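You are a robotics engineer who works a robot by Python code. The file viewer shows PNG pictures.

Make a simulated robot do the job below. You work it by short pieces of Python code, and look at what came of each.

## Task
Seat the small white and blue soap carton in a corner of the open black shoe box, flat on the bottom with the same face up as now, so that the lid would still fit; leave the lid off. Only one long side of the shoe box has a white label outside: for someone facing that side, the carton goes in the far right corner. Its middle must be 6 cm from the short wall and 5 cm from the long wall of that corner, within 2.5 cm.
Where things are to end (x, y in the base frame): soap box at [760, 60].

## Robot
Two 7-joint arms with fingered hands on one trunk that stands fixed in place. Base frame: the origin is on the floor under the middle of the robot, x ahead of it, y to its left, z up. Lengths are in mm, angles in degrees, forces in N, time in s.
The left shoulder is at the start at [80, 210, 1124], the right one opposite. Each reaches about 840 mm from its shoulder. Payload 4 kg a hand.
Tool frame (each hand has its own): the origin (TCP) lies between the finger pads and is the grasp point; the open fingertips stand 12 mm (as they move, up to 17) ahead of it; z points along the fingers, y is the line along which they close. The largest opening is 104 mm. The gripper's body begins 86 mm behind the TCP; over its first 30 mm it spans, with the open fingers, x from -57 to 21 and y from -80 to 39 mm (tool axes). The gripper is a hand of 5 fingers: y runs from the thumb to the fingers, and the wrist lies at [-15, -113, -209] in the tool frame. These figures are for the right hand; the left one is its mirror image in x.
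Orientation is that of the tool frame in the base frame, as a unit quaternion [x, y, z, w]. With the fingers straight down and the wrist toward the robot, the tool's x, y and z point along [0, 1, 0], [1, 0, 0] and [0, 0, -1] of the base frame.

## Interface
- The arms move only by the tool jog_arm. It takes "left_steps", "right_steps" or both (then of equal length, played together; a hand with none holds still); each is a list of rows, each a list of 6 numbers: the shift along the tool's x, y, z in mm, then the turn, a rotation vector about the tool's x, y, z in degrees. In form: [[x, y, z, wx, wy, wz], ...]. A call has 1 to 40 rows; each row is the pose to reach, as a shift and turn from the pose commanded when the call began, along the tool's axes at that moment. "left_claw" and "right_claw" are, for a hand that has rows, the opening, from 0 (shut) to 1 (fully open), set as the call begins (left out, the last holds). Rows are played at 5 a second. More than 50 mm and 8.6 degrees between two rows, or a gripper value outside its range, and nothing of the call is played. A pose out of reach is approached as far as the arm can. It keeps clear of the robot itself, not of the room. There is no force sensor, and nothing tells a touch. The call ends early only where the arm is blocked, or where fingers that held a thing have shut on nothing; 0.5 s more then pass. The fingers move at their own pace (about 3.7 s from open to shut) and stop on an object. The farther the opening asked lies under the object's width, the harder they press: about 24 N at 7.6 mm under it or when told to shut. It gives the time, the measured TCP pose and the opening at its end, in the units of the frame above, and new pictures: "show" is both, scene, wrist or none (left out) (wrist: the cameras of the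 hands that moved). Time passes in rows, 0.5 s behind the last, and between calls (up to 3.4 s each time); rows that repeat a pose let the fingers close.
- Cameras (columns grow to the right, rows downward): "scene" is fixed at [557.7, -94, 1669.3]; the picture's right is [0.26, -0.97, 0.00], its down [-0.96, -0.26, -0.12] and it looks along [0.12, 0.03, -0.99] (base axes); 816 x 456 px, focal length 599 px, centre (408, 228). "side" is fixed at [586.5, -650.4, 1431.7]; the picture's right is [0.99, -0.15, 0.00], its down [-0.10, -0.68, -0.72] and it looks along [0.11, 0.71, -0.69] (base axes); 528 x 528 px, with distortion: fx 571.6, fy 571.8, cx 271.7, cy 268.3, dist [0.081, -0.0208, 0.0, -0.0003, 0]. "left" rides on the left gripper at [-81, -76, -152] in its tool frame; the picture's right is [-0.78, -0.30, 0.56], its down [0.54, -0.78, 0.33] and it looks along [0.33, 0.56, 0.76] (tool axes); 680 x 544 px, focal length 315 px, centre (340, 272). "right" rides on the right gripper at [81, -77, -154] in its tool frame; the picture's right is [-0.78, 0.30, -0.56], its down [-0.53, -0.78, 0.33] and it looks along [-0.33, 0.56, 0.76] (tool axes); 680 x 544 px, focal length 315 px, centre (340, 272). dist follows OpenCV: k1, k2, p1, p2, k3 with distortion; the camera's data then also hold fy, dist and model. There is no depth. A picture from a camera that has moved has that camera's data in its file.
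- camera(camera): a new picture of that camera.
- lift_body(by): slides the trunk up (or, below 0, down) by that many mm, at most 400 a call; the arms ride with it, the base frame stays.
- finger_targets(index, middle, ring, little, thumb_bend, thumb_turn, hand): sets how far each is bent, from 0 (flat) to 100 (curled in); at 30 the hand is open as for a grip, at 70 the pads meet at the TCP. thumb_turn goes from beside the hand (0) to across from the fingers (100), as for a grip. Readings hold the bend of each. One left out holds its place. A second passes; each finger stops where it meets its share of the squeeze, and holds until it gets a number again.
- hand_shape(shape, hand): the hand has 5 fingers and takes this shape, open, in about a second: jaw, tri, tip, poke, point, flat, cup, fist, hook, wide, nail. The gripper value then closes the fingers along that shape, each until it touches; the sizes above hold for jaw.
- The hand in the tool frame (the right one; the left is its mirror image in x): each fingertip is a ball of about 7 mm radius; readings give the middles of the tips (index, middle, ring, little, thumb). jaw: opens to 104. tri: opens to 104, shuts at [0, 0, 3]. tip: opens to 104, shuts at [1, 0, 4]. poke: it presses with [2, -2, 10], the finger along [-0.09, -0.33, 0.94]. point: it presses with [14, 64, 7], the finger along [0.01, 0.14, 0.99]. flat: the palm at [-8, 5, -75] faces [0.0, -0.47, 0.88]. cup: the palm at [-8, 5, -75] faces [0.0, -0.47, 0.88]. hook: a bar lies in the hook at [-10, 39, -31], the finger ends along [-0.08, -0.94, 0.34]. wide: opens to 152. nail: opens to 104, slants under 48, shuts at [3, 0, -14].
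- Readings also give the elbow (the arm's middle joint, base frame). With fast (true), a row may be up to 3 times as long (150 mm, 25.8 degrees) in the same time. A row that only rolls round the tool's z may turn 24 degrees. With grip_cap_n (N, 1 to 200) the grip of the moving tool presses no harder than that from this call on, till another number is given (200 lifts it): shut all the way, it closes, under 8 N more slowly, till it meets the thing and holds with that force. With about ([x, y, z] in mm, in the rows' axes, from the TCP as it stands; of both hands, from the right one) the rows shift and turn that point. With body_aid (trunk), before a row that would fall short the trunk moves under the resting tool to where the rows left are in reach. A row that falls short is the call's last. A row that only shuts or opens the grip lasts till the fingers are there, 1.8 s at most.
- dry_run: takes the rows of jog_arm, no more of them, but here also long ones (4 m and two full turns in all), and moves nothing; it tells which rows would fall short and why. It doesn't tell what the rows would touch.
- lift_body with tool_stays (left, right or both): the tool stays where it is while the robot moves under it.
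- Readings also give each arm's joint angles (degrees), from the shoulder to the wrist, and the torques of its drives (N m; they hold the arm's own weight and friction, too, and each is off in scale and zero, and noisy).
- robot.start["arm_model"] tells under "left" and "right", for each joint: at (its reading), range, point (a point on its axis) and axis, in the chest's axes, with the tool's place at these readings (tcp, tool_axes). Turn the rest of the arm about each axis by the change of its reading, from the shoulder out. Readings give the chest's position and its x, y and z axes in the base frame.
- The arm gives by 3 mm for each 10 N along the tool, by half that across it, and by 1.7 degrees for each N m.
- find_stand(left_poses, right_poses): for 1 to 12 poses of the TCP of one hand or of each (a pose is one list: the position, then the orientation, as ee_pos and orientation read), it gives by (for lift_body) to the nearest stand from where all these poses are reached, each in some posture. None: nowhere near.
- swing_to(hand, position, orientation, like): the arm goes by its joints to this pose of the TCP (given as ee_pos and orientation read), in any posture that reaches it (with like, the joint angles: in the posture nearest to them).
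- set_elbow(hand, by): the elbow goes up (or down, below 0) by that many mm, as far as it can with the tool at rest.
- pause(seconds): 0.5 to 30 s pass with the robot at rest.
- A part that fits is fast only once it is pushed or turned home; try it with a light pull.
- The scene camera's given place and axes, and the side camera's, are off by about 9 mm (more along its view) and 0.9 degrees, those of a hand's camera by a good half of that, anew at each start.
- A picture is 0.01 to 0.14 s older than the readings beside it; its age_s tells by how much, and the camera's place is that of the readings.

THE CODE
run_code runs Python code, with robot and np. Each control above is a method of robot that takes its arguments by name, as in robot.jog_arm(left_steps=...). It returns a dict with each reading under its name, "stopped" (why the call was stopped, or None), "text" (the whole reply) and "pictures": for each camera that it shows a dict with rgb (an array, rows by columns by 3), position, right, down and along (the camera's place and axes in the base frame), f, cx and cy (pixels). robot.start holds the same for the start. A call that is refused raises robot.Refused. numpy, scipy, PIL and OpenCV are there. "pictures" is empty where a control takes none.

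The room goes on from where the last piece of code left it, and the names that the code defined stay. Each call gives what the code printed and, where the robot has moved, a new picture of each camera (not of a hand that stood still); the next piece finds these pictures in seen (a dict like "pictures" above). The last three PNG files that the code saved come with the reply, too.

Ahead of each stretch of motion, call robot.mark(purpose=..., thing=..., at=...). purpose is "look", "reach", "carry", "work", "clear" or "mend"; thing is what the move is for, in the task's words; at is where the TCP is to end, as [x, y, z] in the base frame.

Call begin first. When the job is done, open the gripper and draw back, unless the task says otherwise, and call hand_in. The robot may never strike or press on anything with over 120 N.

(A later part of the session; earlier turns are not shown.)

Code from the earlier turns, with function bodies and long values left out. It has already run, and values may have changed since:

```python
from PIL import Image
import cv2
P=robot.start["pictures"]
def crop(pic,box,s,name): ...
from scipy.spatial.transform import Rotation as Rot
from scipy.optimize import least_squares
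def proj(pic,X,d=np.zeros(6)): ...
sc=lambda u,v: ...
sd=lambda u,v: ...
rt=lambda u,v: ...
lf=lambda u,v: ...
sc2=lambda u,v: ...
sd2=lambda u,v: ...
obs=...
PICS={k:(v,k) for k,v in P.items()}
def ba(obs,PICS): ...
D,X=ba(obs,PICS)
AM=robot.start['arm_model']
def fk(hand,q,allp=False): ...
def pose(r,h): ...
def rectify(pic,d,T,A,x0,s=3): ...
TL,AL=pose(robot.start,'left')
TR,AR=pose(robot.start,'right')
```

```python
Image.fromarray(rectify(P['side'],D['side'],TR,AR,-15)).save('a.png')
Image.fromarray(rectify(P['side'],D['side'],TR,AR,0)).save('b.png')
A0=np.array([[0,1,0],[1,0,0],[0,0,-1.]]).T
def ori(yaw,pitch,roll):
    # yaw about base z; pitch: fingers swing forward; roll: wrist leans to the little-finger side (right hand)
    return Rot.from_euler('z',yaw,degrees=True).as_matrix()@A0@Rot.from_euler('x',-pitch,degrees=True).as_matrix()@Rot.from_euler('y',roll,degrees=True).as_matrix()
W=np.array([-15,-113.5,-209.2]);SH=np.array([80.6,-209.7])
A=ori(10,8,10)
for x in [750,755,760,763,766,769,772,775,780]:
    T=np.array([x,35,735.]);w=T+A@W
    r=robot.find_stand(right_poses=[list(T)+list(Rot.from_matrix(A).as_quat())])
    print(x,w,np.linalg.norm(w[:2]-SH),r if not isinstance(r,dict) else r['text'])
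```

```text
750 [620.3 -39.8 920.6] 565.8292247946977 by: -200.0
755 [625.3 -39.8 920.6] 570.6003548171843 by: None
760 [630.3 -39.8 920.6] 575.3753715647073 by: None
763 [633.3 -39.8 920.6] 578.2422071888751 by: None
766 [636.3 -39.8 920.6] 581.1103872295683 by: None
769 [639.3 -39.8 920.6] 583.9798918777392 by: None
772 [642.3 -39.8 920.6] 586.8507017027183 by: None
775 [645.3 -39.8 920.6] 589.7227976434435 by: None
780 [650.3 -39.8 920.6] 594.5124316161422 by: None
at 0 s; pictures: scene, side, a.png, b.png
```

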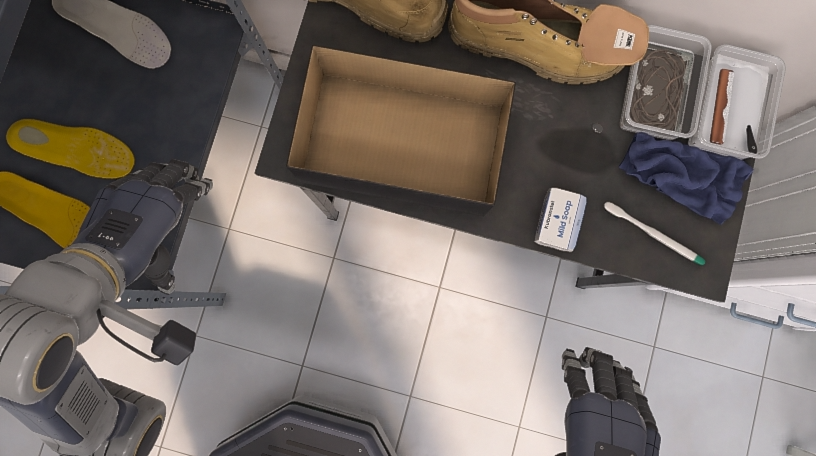

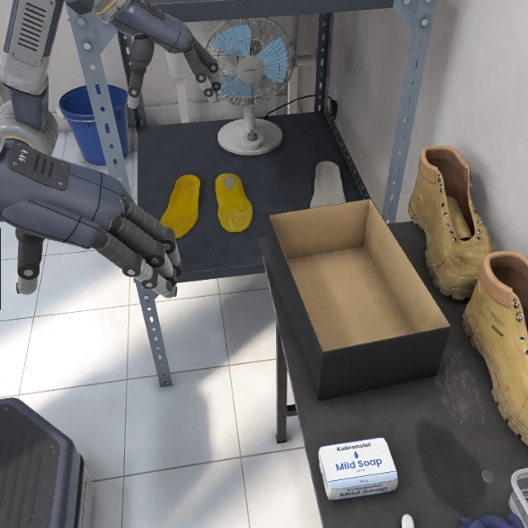

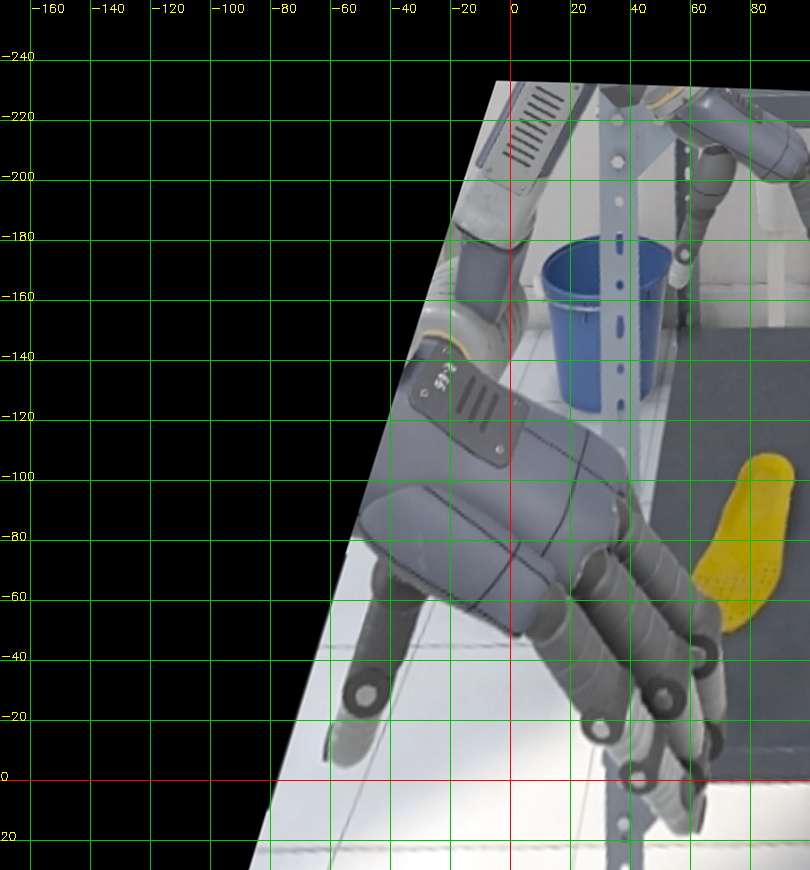

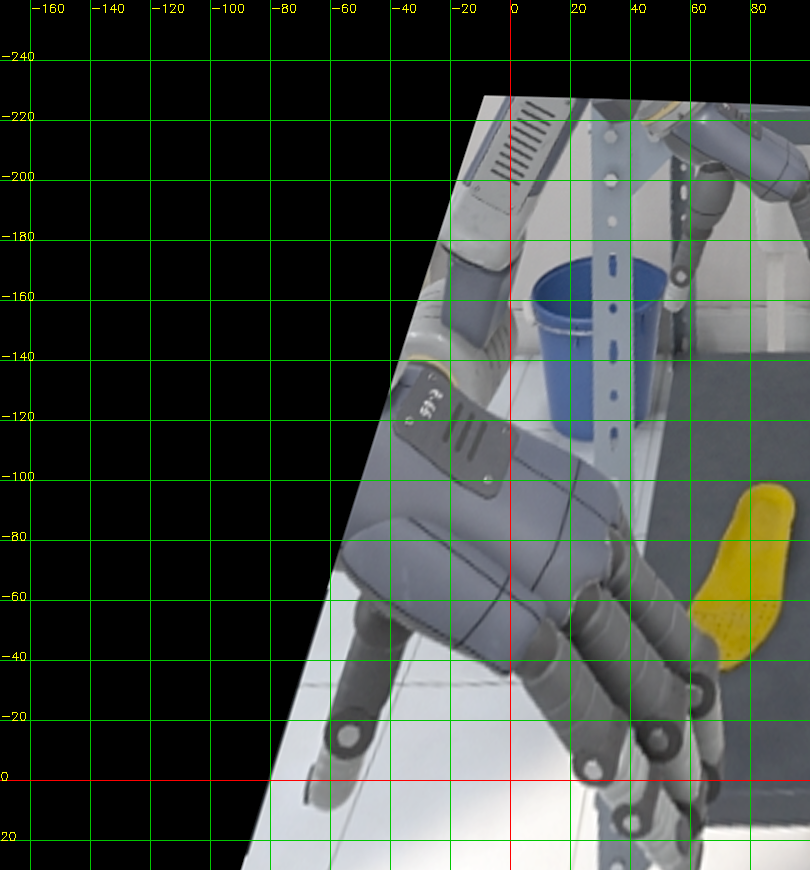

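```python
def row(T0,A_0,T,A): return list(A_0.T@(np.array(T)-T0))+list(np.degrees(Rot.from_matrix(A_0.T@A).as_rotvec()))
A=ori(0,8,0)
for d in [560,570,575,580,585,590,594,597,599,605,630]:
    w=np.array([80.6+d,-209.7,1124]);T=w-A@W
    r=robot.dry_run(right_steps=[row(TR,AR,T,A)])
    print(d,r['text'])
print(r.keys())
```

```text
560 every row is in reach
right fingertips at the last pose, as now bent (base frame): [[839.0, -187.0, 939.0], [840.0, -204.0, 938.0], [840.0, -221.0, 942.0], [835.0, -236.0, 960.0], [723.0, -193.0, 923.0]]
570 every row is in reach
right fingertips at the last pose, as now bent (base frame): [[849.0, -187.0, 939.0], [850.0, -204.0, 938.0], [850.0, -221.0, 942.0], [845.0, -236.0, 960.0], [733.0, -193.0, 923.0]]
575 every row is in reach
right fingertips at the last pose, as now bent (base frame): [[854.0, -187.0, 939.0], [855.0, -204.0, 938.0], [855.0, -221.0, 942.0], [850.0, -236.0, 960.0], [738.0, -193.0, 923.0]]
580 every row is in reach
right fingertips at the last pose, as now bent (base frame): [[859.0, -187.0, 939.0], [860.0, -204.0, 938.0], [860.0, -221.0, 942.0], [855.0, -236.0, 960.0], [743.0, -193.0, 923.0]]
585 every row is in reach
right fingertips at the last pose, as now bent (base frame): [[864.0, -187.0, 939.0], [865.0, -204.0, 938.0], [865.0, -221.0, 942.0], [860.0, -236.0, 960.0], [748.0, -193.0, 923.0]]
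590 every row is in reach
right fingertips at the last pose, as now bent (base frame): [[869.0, -187.0, 939.0], [870.0, -204.0, 938.0], [870.0, -221.0, 942.0], [865.0, -236.0, 960.0], [753.0, -193.0, 923.0]]
594 every row is in reach
right fingertips at the last pose, as now bent (base frame): [[873.0, -187.0, 939.0], [874.0, -204.0, 938.0], [874.0, -221.0, 942.0], [869.0, -236.0, 960.0], [757.0, -193.0, 923.0]]
597 every row is in reach
right fingertips at the last pose, as now bent (base frame): [[876.0, -187.0, 939.0], [877.0, -204.0, 938.0], [877.0, -221.0, 942.0], [872.0, -236.0, 960.0], [760.0, -193.0, 923.0]]
599 every row is in reach
right fingertips at the last pose, as now bent (base frame): [[878.0, -187.0, 939.0], [879.0, -204.0, 938.0], [879.0, -221.0, 942.0], [874.0, -236.0, 960.0], [762.0, -193.0, 923.0]]
605 right hand would fall short: row 1 (row 1: joint 4 at its end (1 is at the shoulder); short by 5.0 mm and 0.0 degrees; no clear posture reaches the last pose from here; it does with the tool turned by [0.0, -30.0, 0.0] degrees about the base axes; with body_aid the robot looks for a place from which the rows are in reach)
right fingertips at the last pose, as now bent (base frame): [[884.0, -187.0, 939.0], [885.0, -204.0, 938.0], [885.0, -221.0, 942.0], [880.0, -236.0, 960.0], [768.0, -193.0, 923.0]]
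630 right hand would fall short: row 1 (row 1: joint 4 at its end (1 is at the shoulder); short by 35.0 mm and 1.0 degrees; no clear posture reaches the last pose from here; with body_aid the robot looks for a place from which the rows are in reach)
right fingertips at the last pose, as now bent (base frame): [[909.0, -187.0, 939.0], [910.0, -204.0, 938.0], [910.0, -221.0, 942.0], [905.0, -236.0, 960.0], [793.0, -193.0, 923.0]]
dict_keys(['stopped', 'text', 'right hand would fall short', 'right fingertips at the last pose, as now bent (base frame)', 'pictures'])
at 0 s; pictures: scene, side
```

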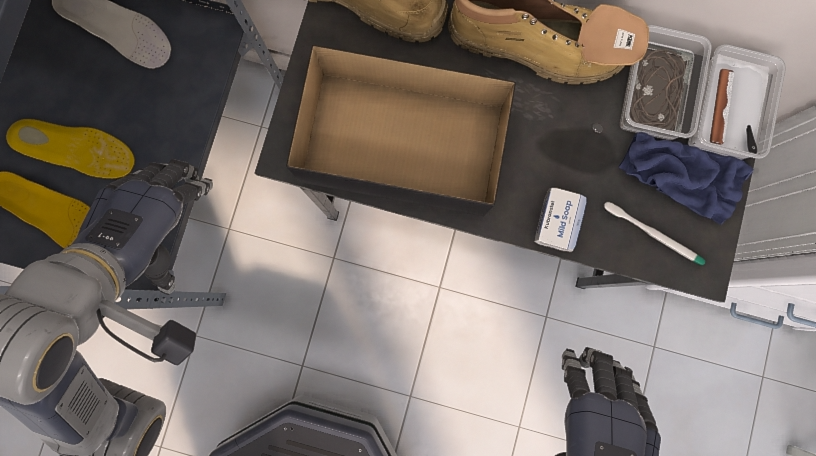

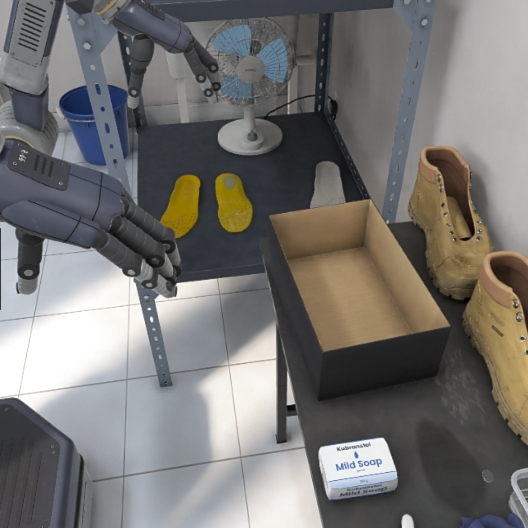

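```python
def chain(pts,n=6):
    pts=np.array(pts,float);out=[]
    for a,b in zip(pts[:-1],pts[1:]):
        out+=[a+(b-a)*t for t in np.linspace(0,1,n,endpoint=False)]
    return out+[pts[-1]]
ax7=np.array([0,.606,.796]);u7=np.array([0,-.796,.606])
def hand_model(yt=-60,yf=59,yr=None):
    S=[]
    k=(yt+60)/52
    zt=2+k*1+4*5*k*(1-k)*.8
    S+=chain([[1,-33+2*k,-80,15],[1,-36+6*k,-70,17],[0,-45+17*k,-48,10.5],[0,-55+36*k,-19+3*k,8.5],[0,yt,zt,7.5]])
    for x0,x1,zz,y in [(10,6,0,yf),(-11,-11,0,yf),(-30,-28,-4,yf if yr is None else yr),(-47,-43,-18,yf if yr is None else yr)]:
        k=(59-y)/52;zf=4+4*6*k*(1-k)+zz
        S+=chain([[x0,27+zz*.6,-78,11],[(x0+x1)/2,58-22*k+zz*.8,-40+10*k+zz*.4,9],[x1,63-42*k+zz*.4,-15+zf-4+6*k,8],[x1,y,zf,7]],4)
    # palm
    for f in np.linspace(-1,1,7):
        S+=chain([[-15+f*14,-58+4*f*f,-119-3*f*f,13],[-15+f*19,-48+3*f*f,-108-2*f*f,13],[-15+f*24,-36,-103,13],[-17+f*28,-10,-93,12],[-17+f*28,15,-80,11]],4)
    # flange and wrist link
    for s,r in [(-2,30),(-14,32),(-30,33),(-45,33),(-60,35)]:
        for a in np.radians(np.arange(0,360,12)):
            S.append(np.r_[np.array([-15,-53,-128])+ax7*s+r*(np.cos(a)*u7+np.sin(a)*np.array([1,0,0])),2.5])
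    S.append([-15,-113.5,-209,52]);S.append([85,-84,-163,24]);S+=chain([[20,-75,-158,9],[70,-80,-160,9]])
    return np.array(S,float)
def overlay(pic,d,T,A,S,box,s,name,mirror=False,extra=None):
    S=S.copy()
    if mirror:S[:,0]*=-1
    im=np.array(Image.fromarray(np.asarray(pic['rgb']).astype(np.uint8)).crop(box).resize(((box[2]-box[0])*s,(box[3]-box[1])*s),Image.BICUBIC))
    Xw=S[:,:3]@A.T+T;uv=(proj(pic,Xw,d)-box[:2])*s;dep=(Xw-pic['position'])@pic['along']
    m=np.zeros(im.shape[:2],np.uint8)
    for (u,v),r,z in zip(uv,S[:,3],dep):
        if z>20 and abs(u)<1e4 and abs(v)<1e4: cv2.circle(m,(int(u),int(v)),int(r*pic['f']/z*s),255,-1)
    c,_=cv2.findContours(m,cv2.RETR_LIST,cv2.CHAIN_APPROX_NONE);cv2.drawContours(im,c,-1,(0,255,0),1)
    Image.fromarray(im).save(name)
S=hand_model()
overlay(P['side'],D['side'],TL,AL,S,(70,0,250,130),6,'a.png',True)
overlay(P['side'],D['side'],TR,AR,S,(0,110,210,320),5,'b.png')
overlay(P['scene'],D['scene'],TL,AL,S,(0,140,240,456),4,'c.png',True)
```

```text
at 0 s; pictures: a.png, b.png, c.png
```

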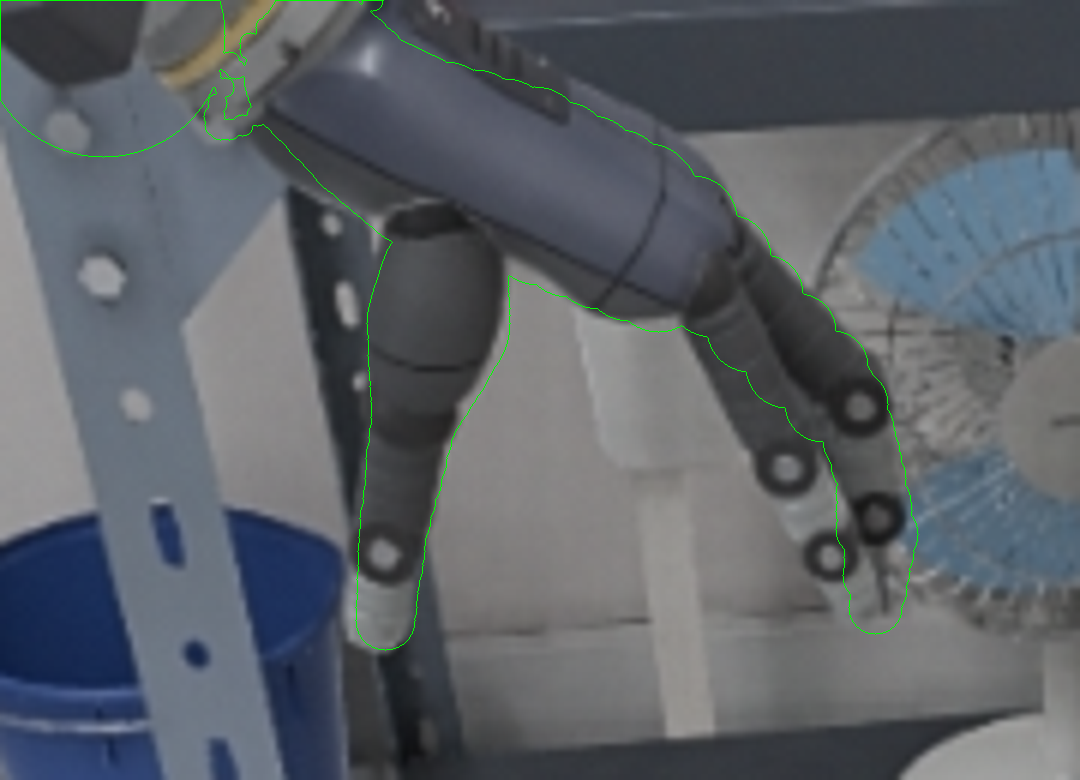

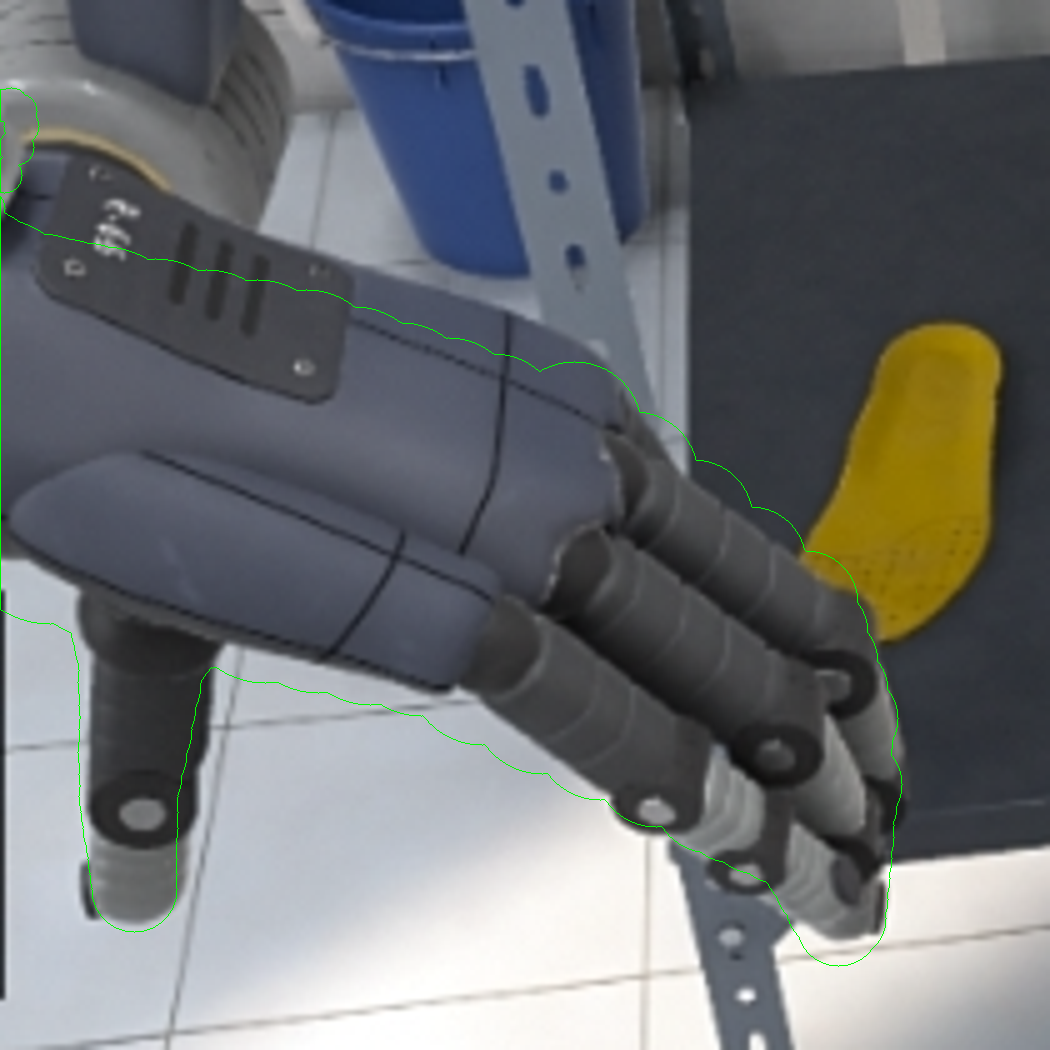

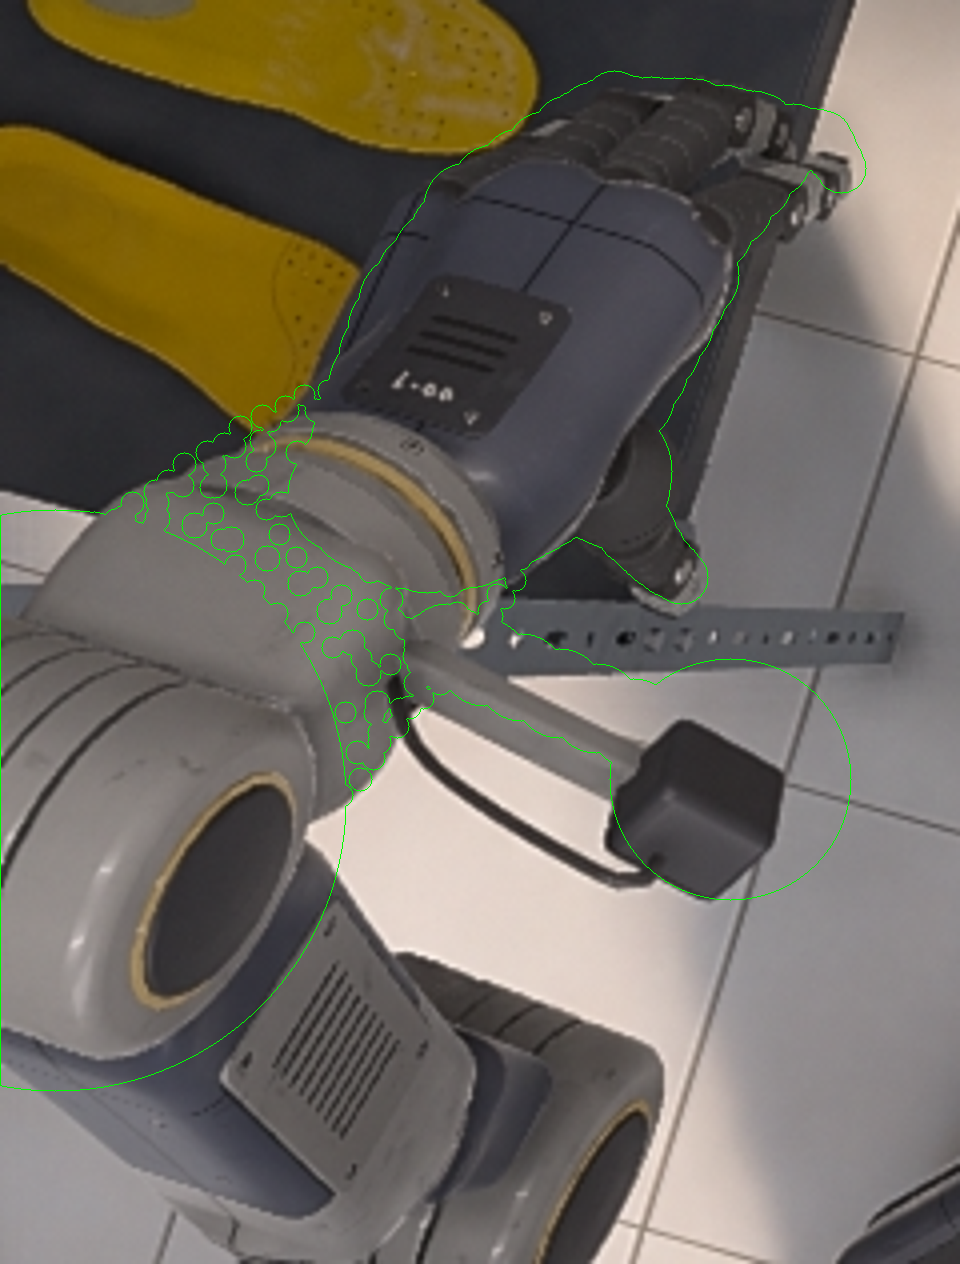

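```python
def hand_model(yt=-60,yf=59,yr=None):
    S=[]
    k=(yt+60)/52
    zt=2+k*1+4*5*k*(1-k)*.8
    S+=chain([[1,-32+2*k,-82,14],[1,-36+6*k,-70,17],[0,-44+17*k,-48,11],[0,-54+36*k,-19+3*k,8.5],[0,yt,zt,8]])
    for x0,x1,zz,y in [(10,6,0,yf),(-11,-11,0,yf),(-30,-28,-4,yf if yr is None else yr),(-47,-43,-22,yf if yr is None else yr)]:
        k=(59-y)/52;zf=4+4*6*k*(1-k)+zz
        S+=chain([[x0,25+zz*.6,-78,11],[(x0+x1)/2,54-22*k+zz*.6,-40+10*k+zz*.4,9],[x1,61-42*k+zz*.4,-15+zf-4+6*k,8],[x1,y,zf,7]],4)
    for f in np.linspace(-1,1,7):
        g=f*f*(1 if f<0 else .4)
        S+=chain([[-15+f*14,-58+5*g,-118-5*g,13],[-15+f*18,-48+4*g,-108-6*g,13],[-15+f*23,-36,-103-6*g,13],[-17+f*28,-10,-94-2*g,12],[-17+f*28,12,-80,11]],4)
    for s,r in [(-2,30),(-14,32),(-30,33),(-45,33),(-60,35)]:
        for a in np.radians(np.arange(0,360,12)):
            S.append(np.r_[np.array([-15,-53,-128])+ax7*s+r*(np.cos(a)*u7+np.sin(a)*np.array([1,0,0])),2.5])
    S.append([-15,-113.5,-209,52]);S.append([81,-87,-167,22]);S+=chain([[20,-82,-165,9],[70,-87,-167,9]])
    return np.array(S,float)
overlay(P['side'],D['side'],TR,AR,hand_model(),(0,110,210,320),4,'b.png')
BX=dict(o=np.array([707.6,123.5]),yaw=5.1,L=305.5,Wd=186,top=817.5,floor=703)
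def boxc(Xw):
    a=np.radians(BX['yaw']);d=np.atleast_2d(Xw)[:,:2]-BX['o']
    return d@np.array([np.cos(a),np.sin(a)]),d@np.array([np.sin(a),-np.cos(a)])
def clear_all(T,A,S):
    Xw=S[:,:3]@A.T+T;u,v=boxc(Xw)
    du=np.maximum(-u,u-BX['Wd']);dv=np.maximum(-v,v-BX['L'])
    h=np.where((du<0)&(dv<0),-np.maximum(du,dv),np.hypot(np.maximum(du,0),np.maximum(dv,0)))
    return np.hypot(np.maximum(h-1.5,0),np.maximum(Xw[:,2]-BX['top'],0))-S[:,3]
from scipy.optimize import minimize
def solve(yt,vT,umax,cl=4,reach=597.5,roll=None,wd=60):
    yf=yt+wd+13;S=hand_model(yt,yf,59);k=(59-yf)/52
    ft=np.array([[6,yf,4+24*k*(1-k)],[-11,yf,4+24*k*(1-k)]]);th=S[24,:3]
    def un(p): return p[:3],ori(p[3],p[4],p[5] if roll is None else roll)
    def f(p):
        T,A=un(p);return (ft@A.T+T)[:,2].max()
    def c(p):
        T,A=un(p);C=T+A@np.array([0,(yt+yf)/2,10]);u,v=boxc(C)
        return np.r_[clear_all(T,A,S)-cl,reach-np.linalg.norm((T+A@W)[:2]-SH),umax-u,vT-v]
    s=minimize(f,[785,35,765,12,10,5],constraints={'type':'ineq','fun':c},method='SLSQP',options={'maxiter':300})
    T,A=un(s.x);C=T+A@np.array([0,(yt+yf)/2,10])
    print('yt',yt,'v',vT,'umax',umax,'roll',roll,'->',s.x,'fing z %.1f thumb z %.1f'%(s.fun,(T+A@th)[2]),'uv',np.ravel(boxc(C)),'minc %.1f'%c(s.x).min())
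    return s.x
for yt in [-36.5,-48,-60]:
    for vT in [65,90,120]:
        for um in [55,63]:
            solve(yt,vT,um)
```

```text
yt -36.5 v 65 umax 55 roll None -> [768.3  57.7 765.  -12.8 -10.   35.2] fing z 754.1 thumb z 766.2 uv [55. 65.] minc -0.0
yt -36.5 v 65 umax 63 roll None -> [775.5  60.9 744.1   1.4   4.3  20.4] fing z 739.7 thumb z 735.3 uv [63. 65.] minc -0.0
yt -36.5 v 90 umax 55 roll None -> [770.5  33.3 759.3 -14.2  -9.9  31.6] fing z 747.8 thumb z 760.2 uv [55. 90.] minc -0.0
yt -36.5 v 90 umax 63 roll None -> [777.6  37.3 737.3   5.8   5.5  12.2] fing z 732.4 thumb z 727.5 uv [63. 90.] minc -0.0
yt -36.5 v 120 umax 55 roll None -> [-1.4e+10 -3.0e+09 -8.9e+20  3.0e+09 -2.6e+09 -3.3e+09] fing z -892582974060797231104.0 thumb z -892582974060797231104.0 uv [-1.5e+10  1.7e+09] minc -14758533993.1
yt -36.5 v 120 umax 63 roll None -> [780.1   8.9 731.9  12.4   5.8   2.6] fing z 726.1 thumb z 721.9 uv [ 63. 120.] minc -0.0
yt -48 v 65 umax 55 roll None -> [778.6  61.3 742.6   3.4   6.7  17.1] fing z 738.3 thumb z 732.2 uv [55. 65.] minc -0.0
yt -48 v 65 umax 63 roll None -> [783.5  67.3 739.6  20.   13.    0.1] fing z 736.0 thumb z 723.8 uv [61.9 65. ] minc -0.0
yt -48 v 90 umax 55 roll None -> [780.6  38.6 736.7   7.9   7.4   9. ] fing z 731.6 thumb z 725.5 uv [55. 90.] minc -0.0
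yt -48 v 90 umax 63 roll None -> [783.   41.9 735.8  17.4  10.    0.3] fing z 730.9 thumb z 722.4 uv [58.5 90. ] minc -0.0
yt -48 v 120 umax 55 roll None -> [782.8  11.4 732.1  14.7   7.    0.1] fing z 725.8 thumb z 721.2 uv [ 54.9 120. ] minc -0.0
yt -48 v 120 umax 63 roll None -> [782.8  11.4 732.1  14.7   7.    0.1] fing z 725.8 thumb z 721.2 uv [ 54.9 120. ] minc -0.0
yt -60 v 65 umax 55 roll None -> [785.4  70.1 740.6  19.3  13.9   0.5] fing z 737.5 thumb z 724.2 uv [53. 65.] minc -0.0
yt -60 v 65 umax 63 roll None -> [785.4  70.1 740.6  19.3  13.9   0.5] fing z 737.5 thumb z 724.2 uv [53. 65.] minc -0.0
yt -60 v 90 umax 55 roll None -> [785.3  45.  736.7  18.4  11.1   0. ] fing z 732.8 thumb z 723.2 uv [49.8 90. ] minc -0.0
yt -60 v 90 umax 63 roll None -> [785.3  45.  736.7  18.4  11.1   0. ] fing z 732.8 thumb z 723.2 uv [49.8 90. ] minc -0.0
yt -60 v 120 umax 55 roll None -> [788.9  14.6 733.   16.5   9.1  -0. ] fing z 728.7 thumb z 721.5 uv [ 50.1 120. ] minc -0.0
yt -60 v 120 umax 63 roll None -> [788.9  14.6 733.   16.5   9.1   0. ] fing z 728.7 thumb z 721.5 uv [ 50.1 120. ] minc -0.0
at 0 s; pictures: b.png
```

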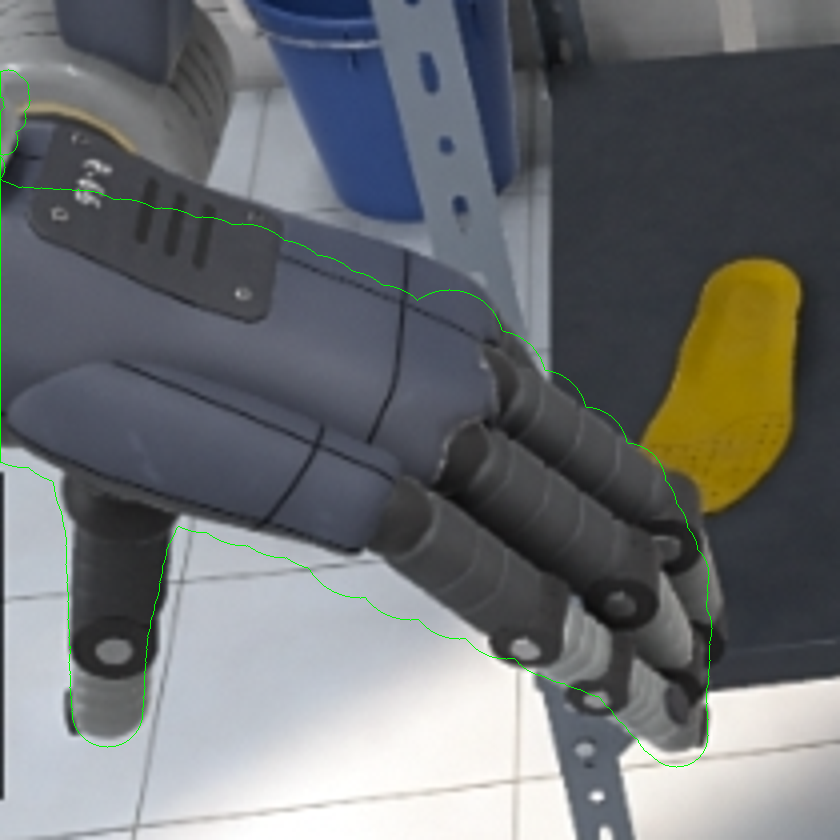

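```python
def tri(ob,PP=P,DD=D):
    s=least_squares(lambda x:np.concatenate([proj(PP[c],x,DD[c])[0]-np.array(uv) for c,uv in ob]),[700,0,600.])
    return s.x,np.abs(s.fun).max()
def onz(pic,uv,z,d):
    s=least_squares(lambda x:proj(pic,np.r_[x,z],d)[0]-np.array(uv),[750,-100.]);return np.r_[s.x,z]
print('post foot',tri([('scene',(223,299)),('side',(166,385)),('left',(476,466))]))
print('shelf corner',tri([('side',(140,282)),('left',(424,490))]))
print('insole',tri([('side',(229,183)),('scene',(32,136)),('left',(279,432))]))
print('table corner',tri([('side',(260,239)),('scene',(255,172)),('left',(402,311))]))
print('table corner R',tri([('scene',(724,302)),('right',(375,347))]))
print('brush',tri([('scene',(608,206)),('side',(407,518)),('right',(324,259))]))
for roll in [12,15,18]:
    for yt in [-36.5,-44]:
        p=solve(yt,86,63 if yt>-40 else 57,roll=roll)
A=ori(-89.6,3,15);T=np.array([740,-302,730.]);print(T+A@W,np.linalg.norm(T+A@W-np.r_[SH,944]),clear_all(T,A,hand_model()).min())
print(A)
```

```text
post foot (array([436.8, 393.7,  -2.9]), np.float64(0.7982598481916057))
shelf corner (array([439.6, 400. , 429.1]), np.float64(6.222749020834101))
insole (array([685.4, 743.8, 457.2]), np.float64(0.7999534032472297))
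table corner (array([702.1, 201.1, 699.5]), np.float64(0.7713801342234206))
table corner R (array([ 713.3, -609. ,  657.7]), np.float64(4.994582305792051))
brush (array([ 802. , -371. ,  716.1]), np.float64(0.2532233182636219))
yt -36.5 v 86 umax 63 roll 12 -> [777.2  41.1 738.3  14.3   7.7   5. ] fing z 734.9 thumb z 727.2 uv [63. 86.] minc -0.0
yt -44 v 86 umax 57 roll 12 -> [778.5  41.8 756.1   9.    6.9   5. ] fing z 751.2 thumb z 745.3 uv [57. 86.] minc -0.0
yt -36.5 v 86 umax 63 roll 15 -> [777.2  40.9 739.1  -0.6   4.1   5. ] fing z 733.7 thumb z 730.3 uv [63. 86.] minc -0.0
yt -44 v 86 umax 57 roll 15 -> [778.7  40.1 739.2  -1.7   4.3   5. ] fing z 733.5 thumb z 730.5 uv [57. 86.] minc -0.0
yt -36.5 v 86 umax 63 roll 18 -> [776.   40.2 740.4   0.2   2.8   5. ] fing z 734.7 thumb z 732.5 uv [61.4 86. ] minc -0.0
yt -44 v 86 umax 57 roll 18 -> [777.4  39.6 740.4  -0.8   3.    5. ] fing z 734.4 thumb z 732.7 uv [55.4 86. ] minc -0.0
[ 670.5 -178.8  922. ] 591.1250597413583 44.96758652692007
[[ 1.   0.   0.3]
 [ 0.  -1.  -0. ]
 [ 0.3  0.1 -1. ]]
at 0 s; pictures: none, as the robot has not moved
```

```python
robot.mark(purpose="reach",thing="soap carton",at=[740,-302,731])
r=robot.lift_body(by=-180);print(r['text'])
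from scipy.spatial.transform import Slerp
def ease(n,a=.25):
    t=np.linspace(0,1,n+1)[1:];v=1/(1-a)
    return np.where(t<a,v*t*t/(2*a),np.where(t>1-a,1-v*(1-t)**2/(2*a),v*(t-a/2)))
def chk(rows):
    R=np.array([[0]*6]+rows,float)
    return np.linalg.norm(np.diff(R[:,:3],axis=0),axis=1).max(),max(np.degrees((Rot.from_rotvec(np.radians(a[3:])).inv()*Rot.from_rotvec(np.radians(b[3:]))).magnitude()) for a,b in zip(R[:-1],R[1:]))
T0,A_0=pose(r,'right');T1=np.array([738,-302,780.]);A1=ori(-89.6,2.5,14.5)
sl=Slerp([0,1],Rot.from_matrix([A_0,A1]));Cp=np.array([700,-305,860.])
path=[((1-s)**2*T0+2*s*(1-s)*Cp+s*s*T1,sl(s).as_matrix()) for s in np.clip(ease(15),0,1)]
rows=[row(T0,A_0,*p) for p in path];print(chk(rows))
print([round(clear_all(*p,hand_model()).min()) for p in path])
print(robot.dry_run(right_steps=rows)['text'])
```

```text
clock: 2.8
left_ee_pos: [571.4, 153.7, 847.0]
left_orientation: [0.707, 0.707, 0.0, -0.001]
left_width: 103.4
left_shape: jaw
left_bend: [30.0, 30.0, 30.0, 30.0, 30.0, 97.0]
left_fingertips: [[-5.2, 57.7, 2.8], [10.7, 59.0, 4.5], [28.1, 59.6, 0.0], [43.0, 57.2, -18.6], [0.1, -59.5, 1.6]]
left_joint angles: [-4.6, 61.5, -1.9, 90.6, -2.2, -115.2, 4.5]
left_joint torques: [1.11, 13.18, 0.66, 3.49, 0.11, 0.84, 0.13]
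left_elbow: [331.4, 189.8, 782.9]
right_ee_pos: [495.9, -272.1, 903.2]
right_orientation: [0.707, 0.707, -0.001, -0.001]
right_width: 103.8
right_shape: jaw
right_bend: [30.0, 30.0, 30.0, 30.0, 30.0, 97.0]
right_fingertips: [[6.1, 57.8, 2.7], [-11.1, 59.3, 3.7], [-27.6, 58.9, -0.4], [-42.7, 56.8, -18.7], [0.4, -58.9, 2.1]]
right_joint angles: [43.9, 77.3, -34.3, 100.4, 54.0, -115.6, 26.2]
right_joint torques: [0.02, 11.01, 3.06, 0.51, -0.53, 0.86, -0.09]
right_elbow: [277.5, -421.0, 862.3]
trunk travel left (down, up): [-319.0, 521.0]
chest position: [2.3, -0.8, 945.3]
chest axes: [[1.0, 0.0, -0.0028], [0.0, 1.0, 0.0007], [0.0028, -0.0007, 1.0]]
(np.float64(31.109419941336565), np.float64(8.022805206025062))
[203, 193, 178, 163, 153, 149, 146, 119, 96, 77, 63, 55, 52, 52, 52]
every row is in reach
right fingertips at the last pose, as now bent (base frame): [[745.0, -360.0, 781.0], [729.0, -361.0, 776.0], [712.0, -361.0, 776.0], [692.0, -359.0, 790.0], [739.0, -243.0, 776.0]]
at 3 s; pictures: scene, right, left, side
```

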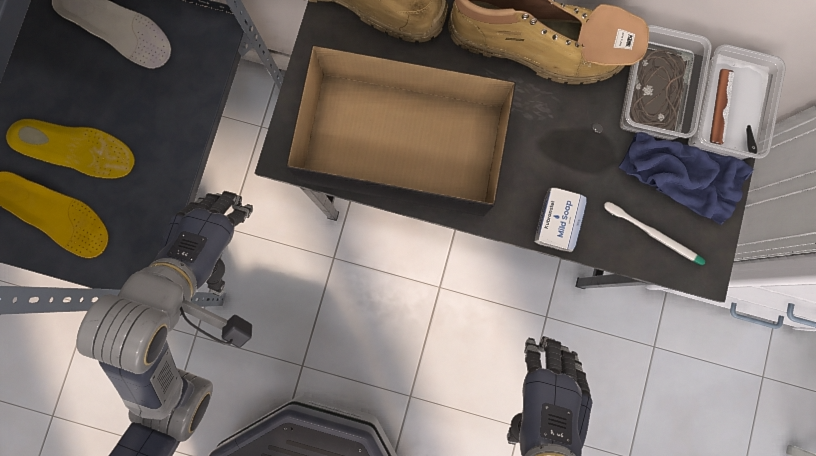

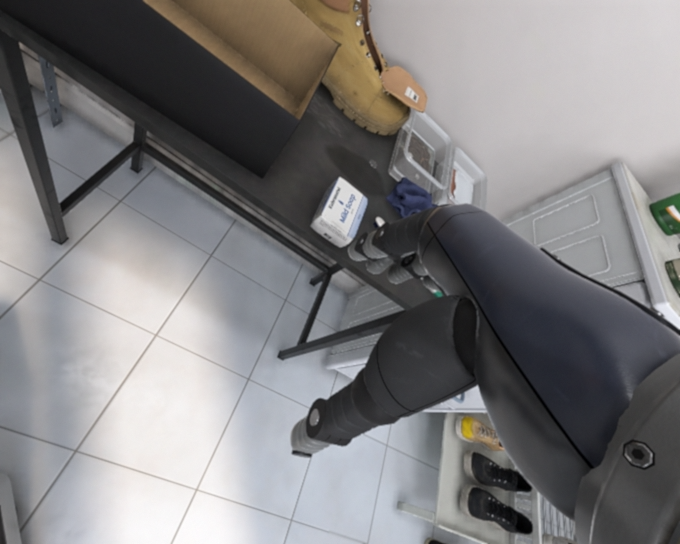

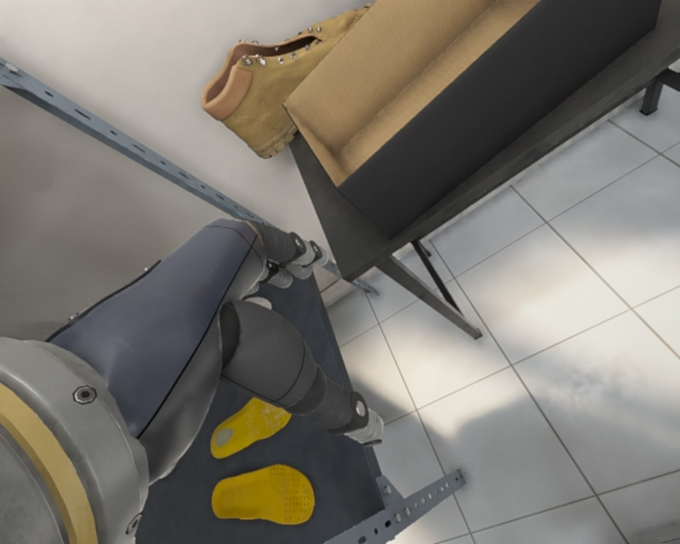

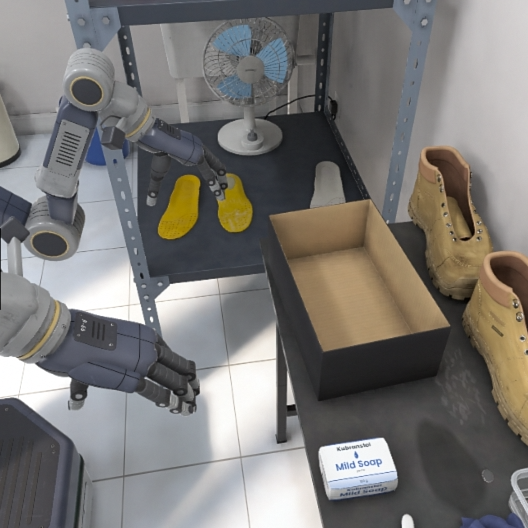

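```python
P1=dict(seen);r1=r
crop(P1['right'],(230,20,400,260),5,'a.png')
crop(P1['left'],(260,0,680,300),3,'b.png')
overlay(P1['side'],D['side'],*pose(r,'left'),hand_model(),(50,30,260,230),5,'c.png',True)
seq=[(T1,A1),([740,-302,731],A1),([735,-300,800],ori(-85,4,17)),([725,-250,870],ori(-60,5,15)),([760,-100,875],ori(-20,6,15)),([781,38,868],ori(2,10,15)),([781,40,800],ori(2,7,15)),([778,40,738],ori(3,6,12))]
for T,A in seq: print(np.linalg.norm(T+A@W-np.array([79,-210,945.7])),end=' ')
print(robot.dry_run(right_steps=[row(T0,A_0,*p) for p in seq])['text'])
```

```text
592.6468886549696 594.3585855578115 572.0133960165381 534.6438988646091 551.7675737573157 592.98650019098 595.6782529452539 597.9172005016874 every row is in reach
right fingertips at the last pose, as now bent (base frame): [[836.0, 49.0, 743.0], [838.0, 33.0, 738.0], [839.0, 16.0, 739.0], [837.0, -3.0, 754.0], [720.0, 37.0, 730.0]]
at 3 s; pictures: scene, side, a.png, b.png, c.png
```

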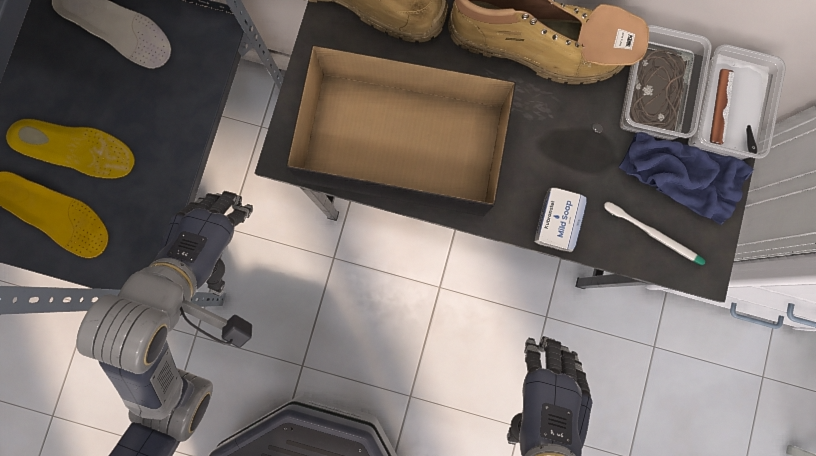

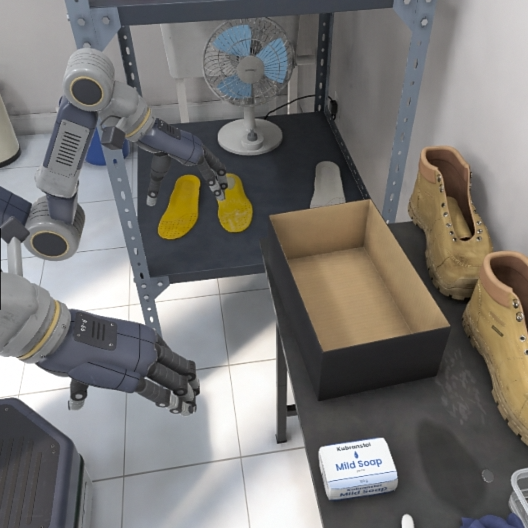

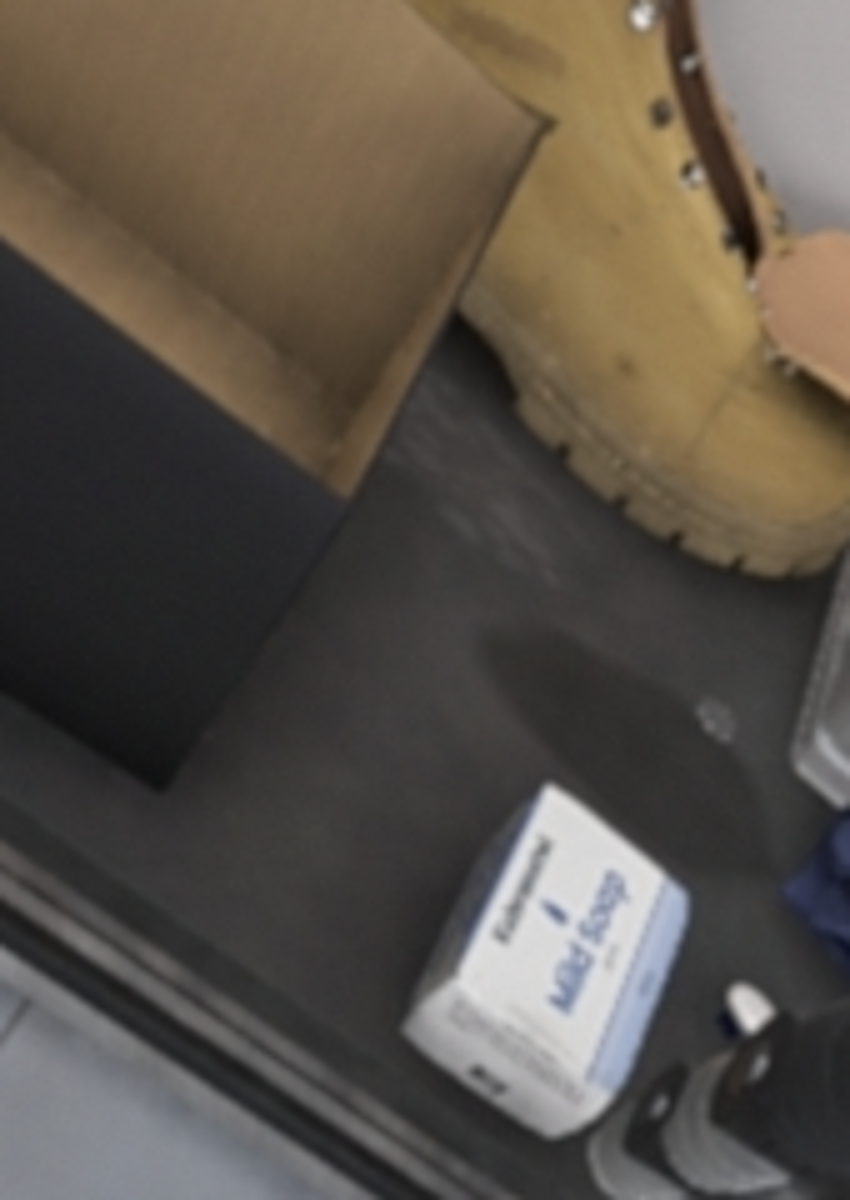

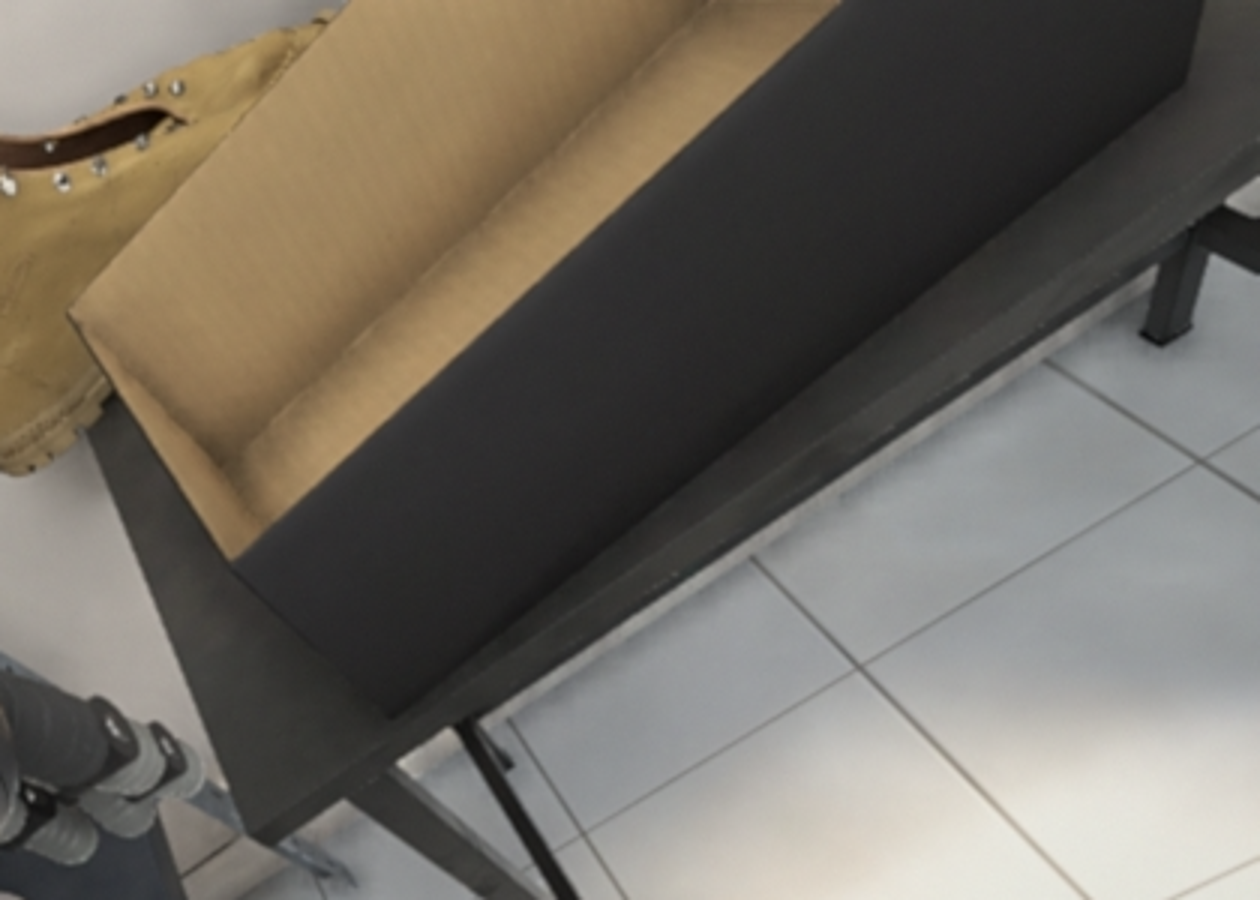

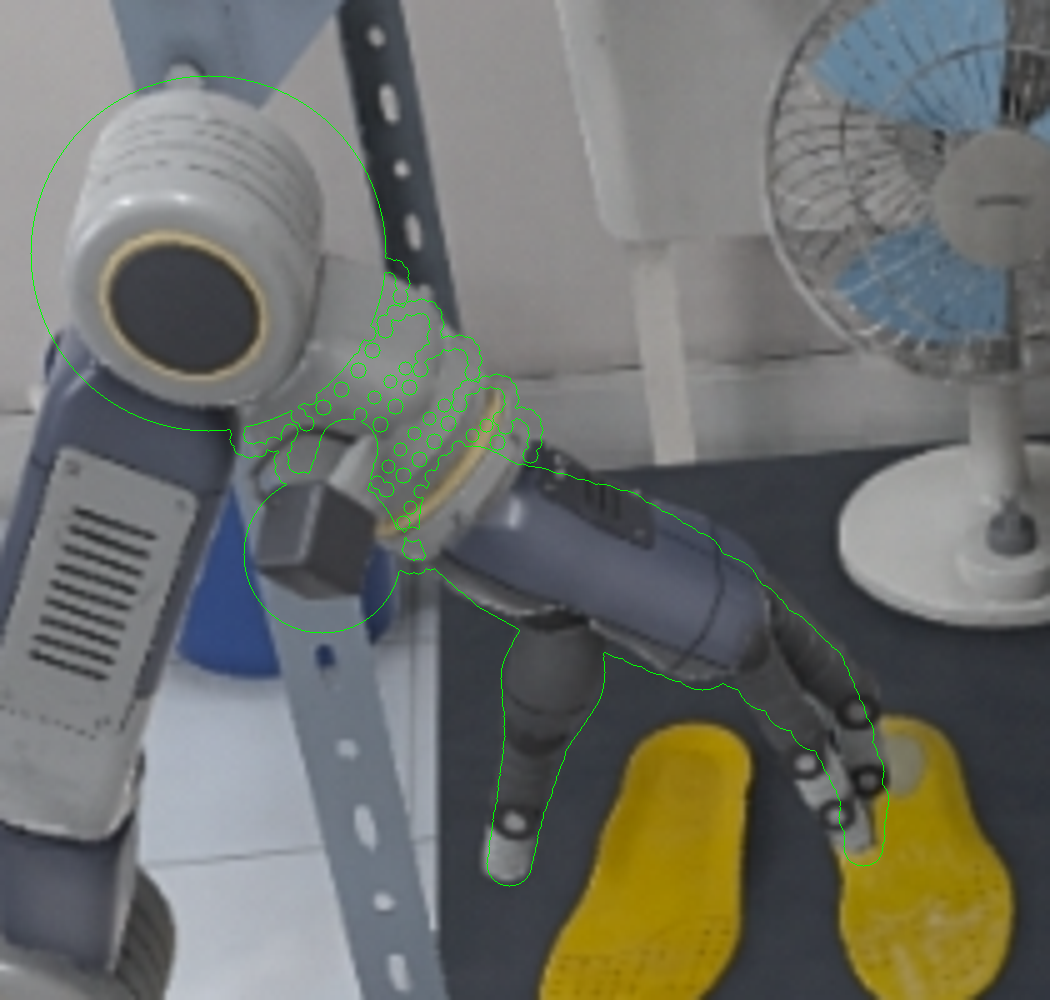

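```python
robot.mark(purpose="reach",thing="soap carton",at=[740,-302,731])
r=robot.jog_arm(right_steps=rows);print(r['text'])
Tm,Am=pose(r,'right');print(Tm-T1,np.degrees(Rot.from_matrix(A1.T@Am).as_rotvec()))
```

```text
clock: 6.9
left_ee_pos: [572.3, 155.3, 846.7]
left_orientation: [0.707, 0.707, -0.001, -0.001]
left_width: 103.4
left_shape: jaw
left_bend: [30.0, 30.0, 30.0, 30.0, 30.0, 97.0]
left_fingertips: [[-5.2, 57.7, 2.8], [10.7, 59.0, 4.5], [28.1, 59.6, 0.0], [43.0, 57.2, -18.6], [0.1, -59.5, 1.6]]
left_joint angles: [-4.7, 61.5, -1.9, 90.7, -2.2, -115.3, 4.5]
left_joint torques: [1.42, 13.62, 1.37, 2.52, 0.04, 0.73, 0.14]
left_elbow: [333.5, 188.8, 781.4]
right_ee_pos: [738.0, -301.2, 781.5]
right_orientation: [0.991, 0.008, 0.129, 0.022]
right_width: 103.9
right_shape: jaw
right_bend: [30.0, 30.0, 30.0, 30.0, 30.0, 97.0]
right_fingertips: [[6.1, 57.8, 2.7], [-11.1, 59.3, 3.7], [-27.6, 58.9, -0.4], [-42.7, 56.8, -18.7], [0.4, -58.9, 2.1]]
right_joint angles: [4.6, 88.3, -57.6, 17.8, 17.0, -90.4, 101.6]
right_joint torques: [0.17, 16.47, 0.31, 3.03, -0.97, 0.11, -0.04]
right_elbow: [376.8, -251.1, 923.8]
right joints allow a turn about the tool's z of: [0.0, -150.0]
trunk travel left (down, up): [-319.0, 521.0]
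chest position: [2.3, 0.2, 944.4]
chest axes: [[1.0, 0.0, -0.0036], [0.0, 1.0, 0.0003], [0.0036, -0.0003, 1.0]]
[0.  0.8 1.5] [-0.1  0.3 -0.2]
at 7 s; pictures: scene, right, side
```

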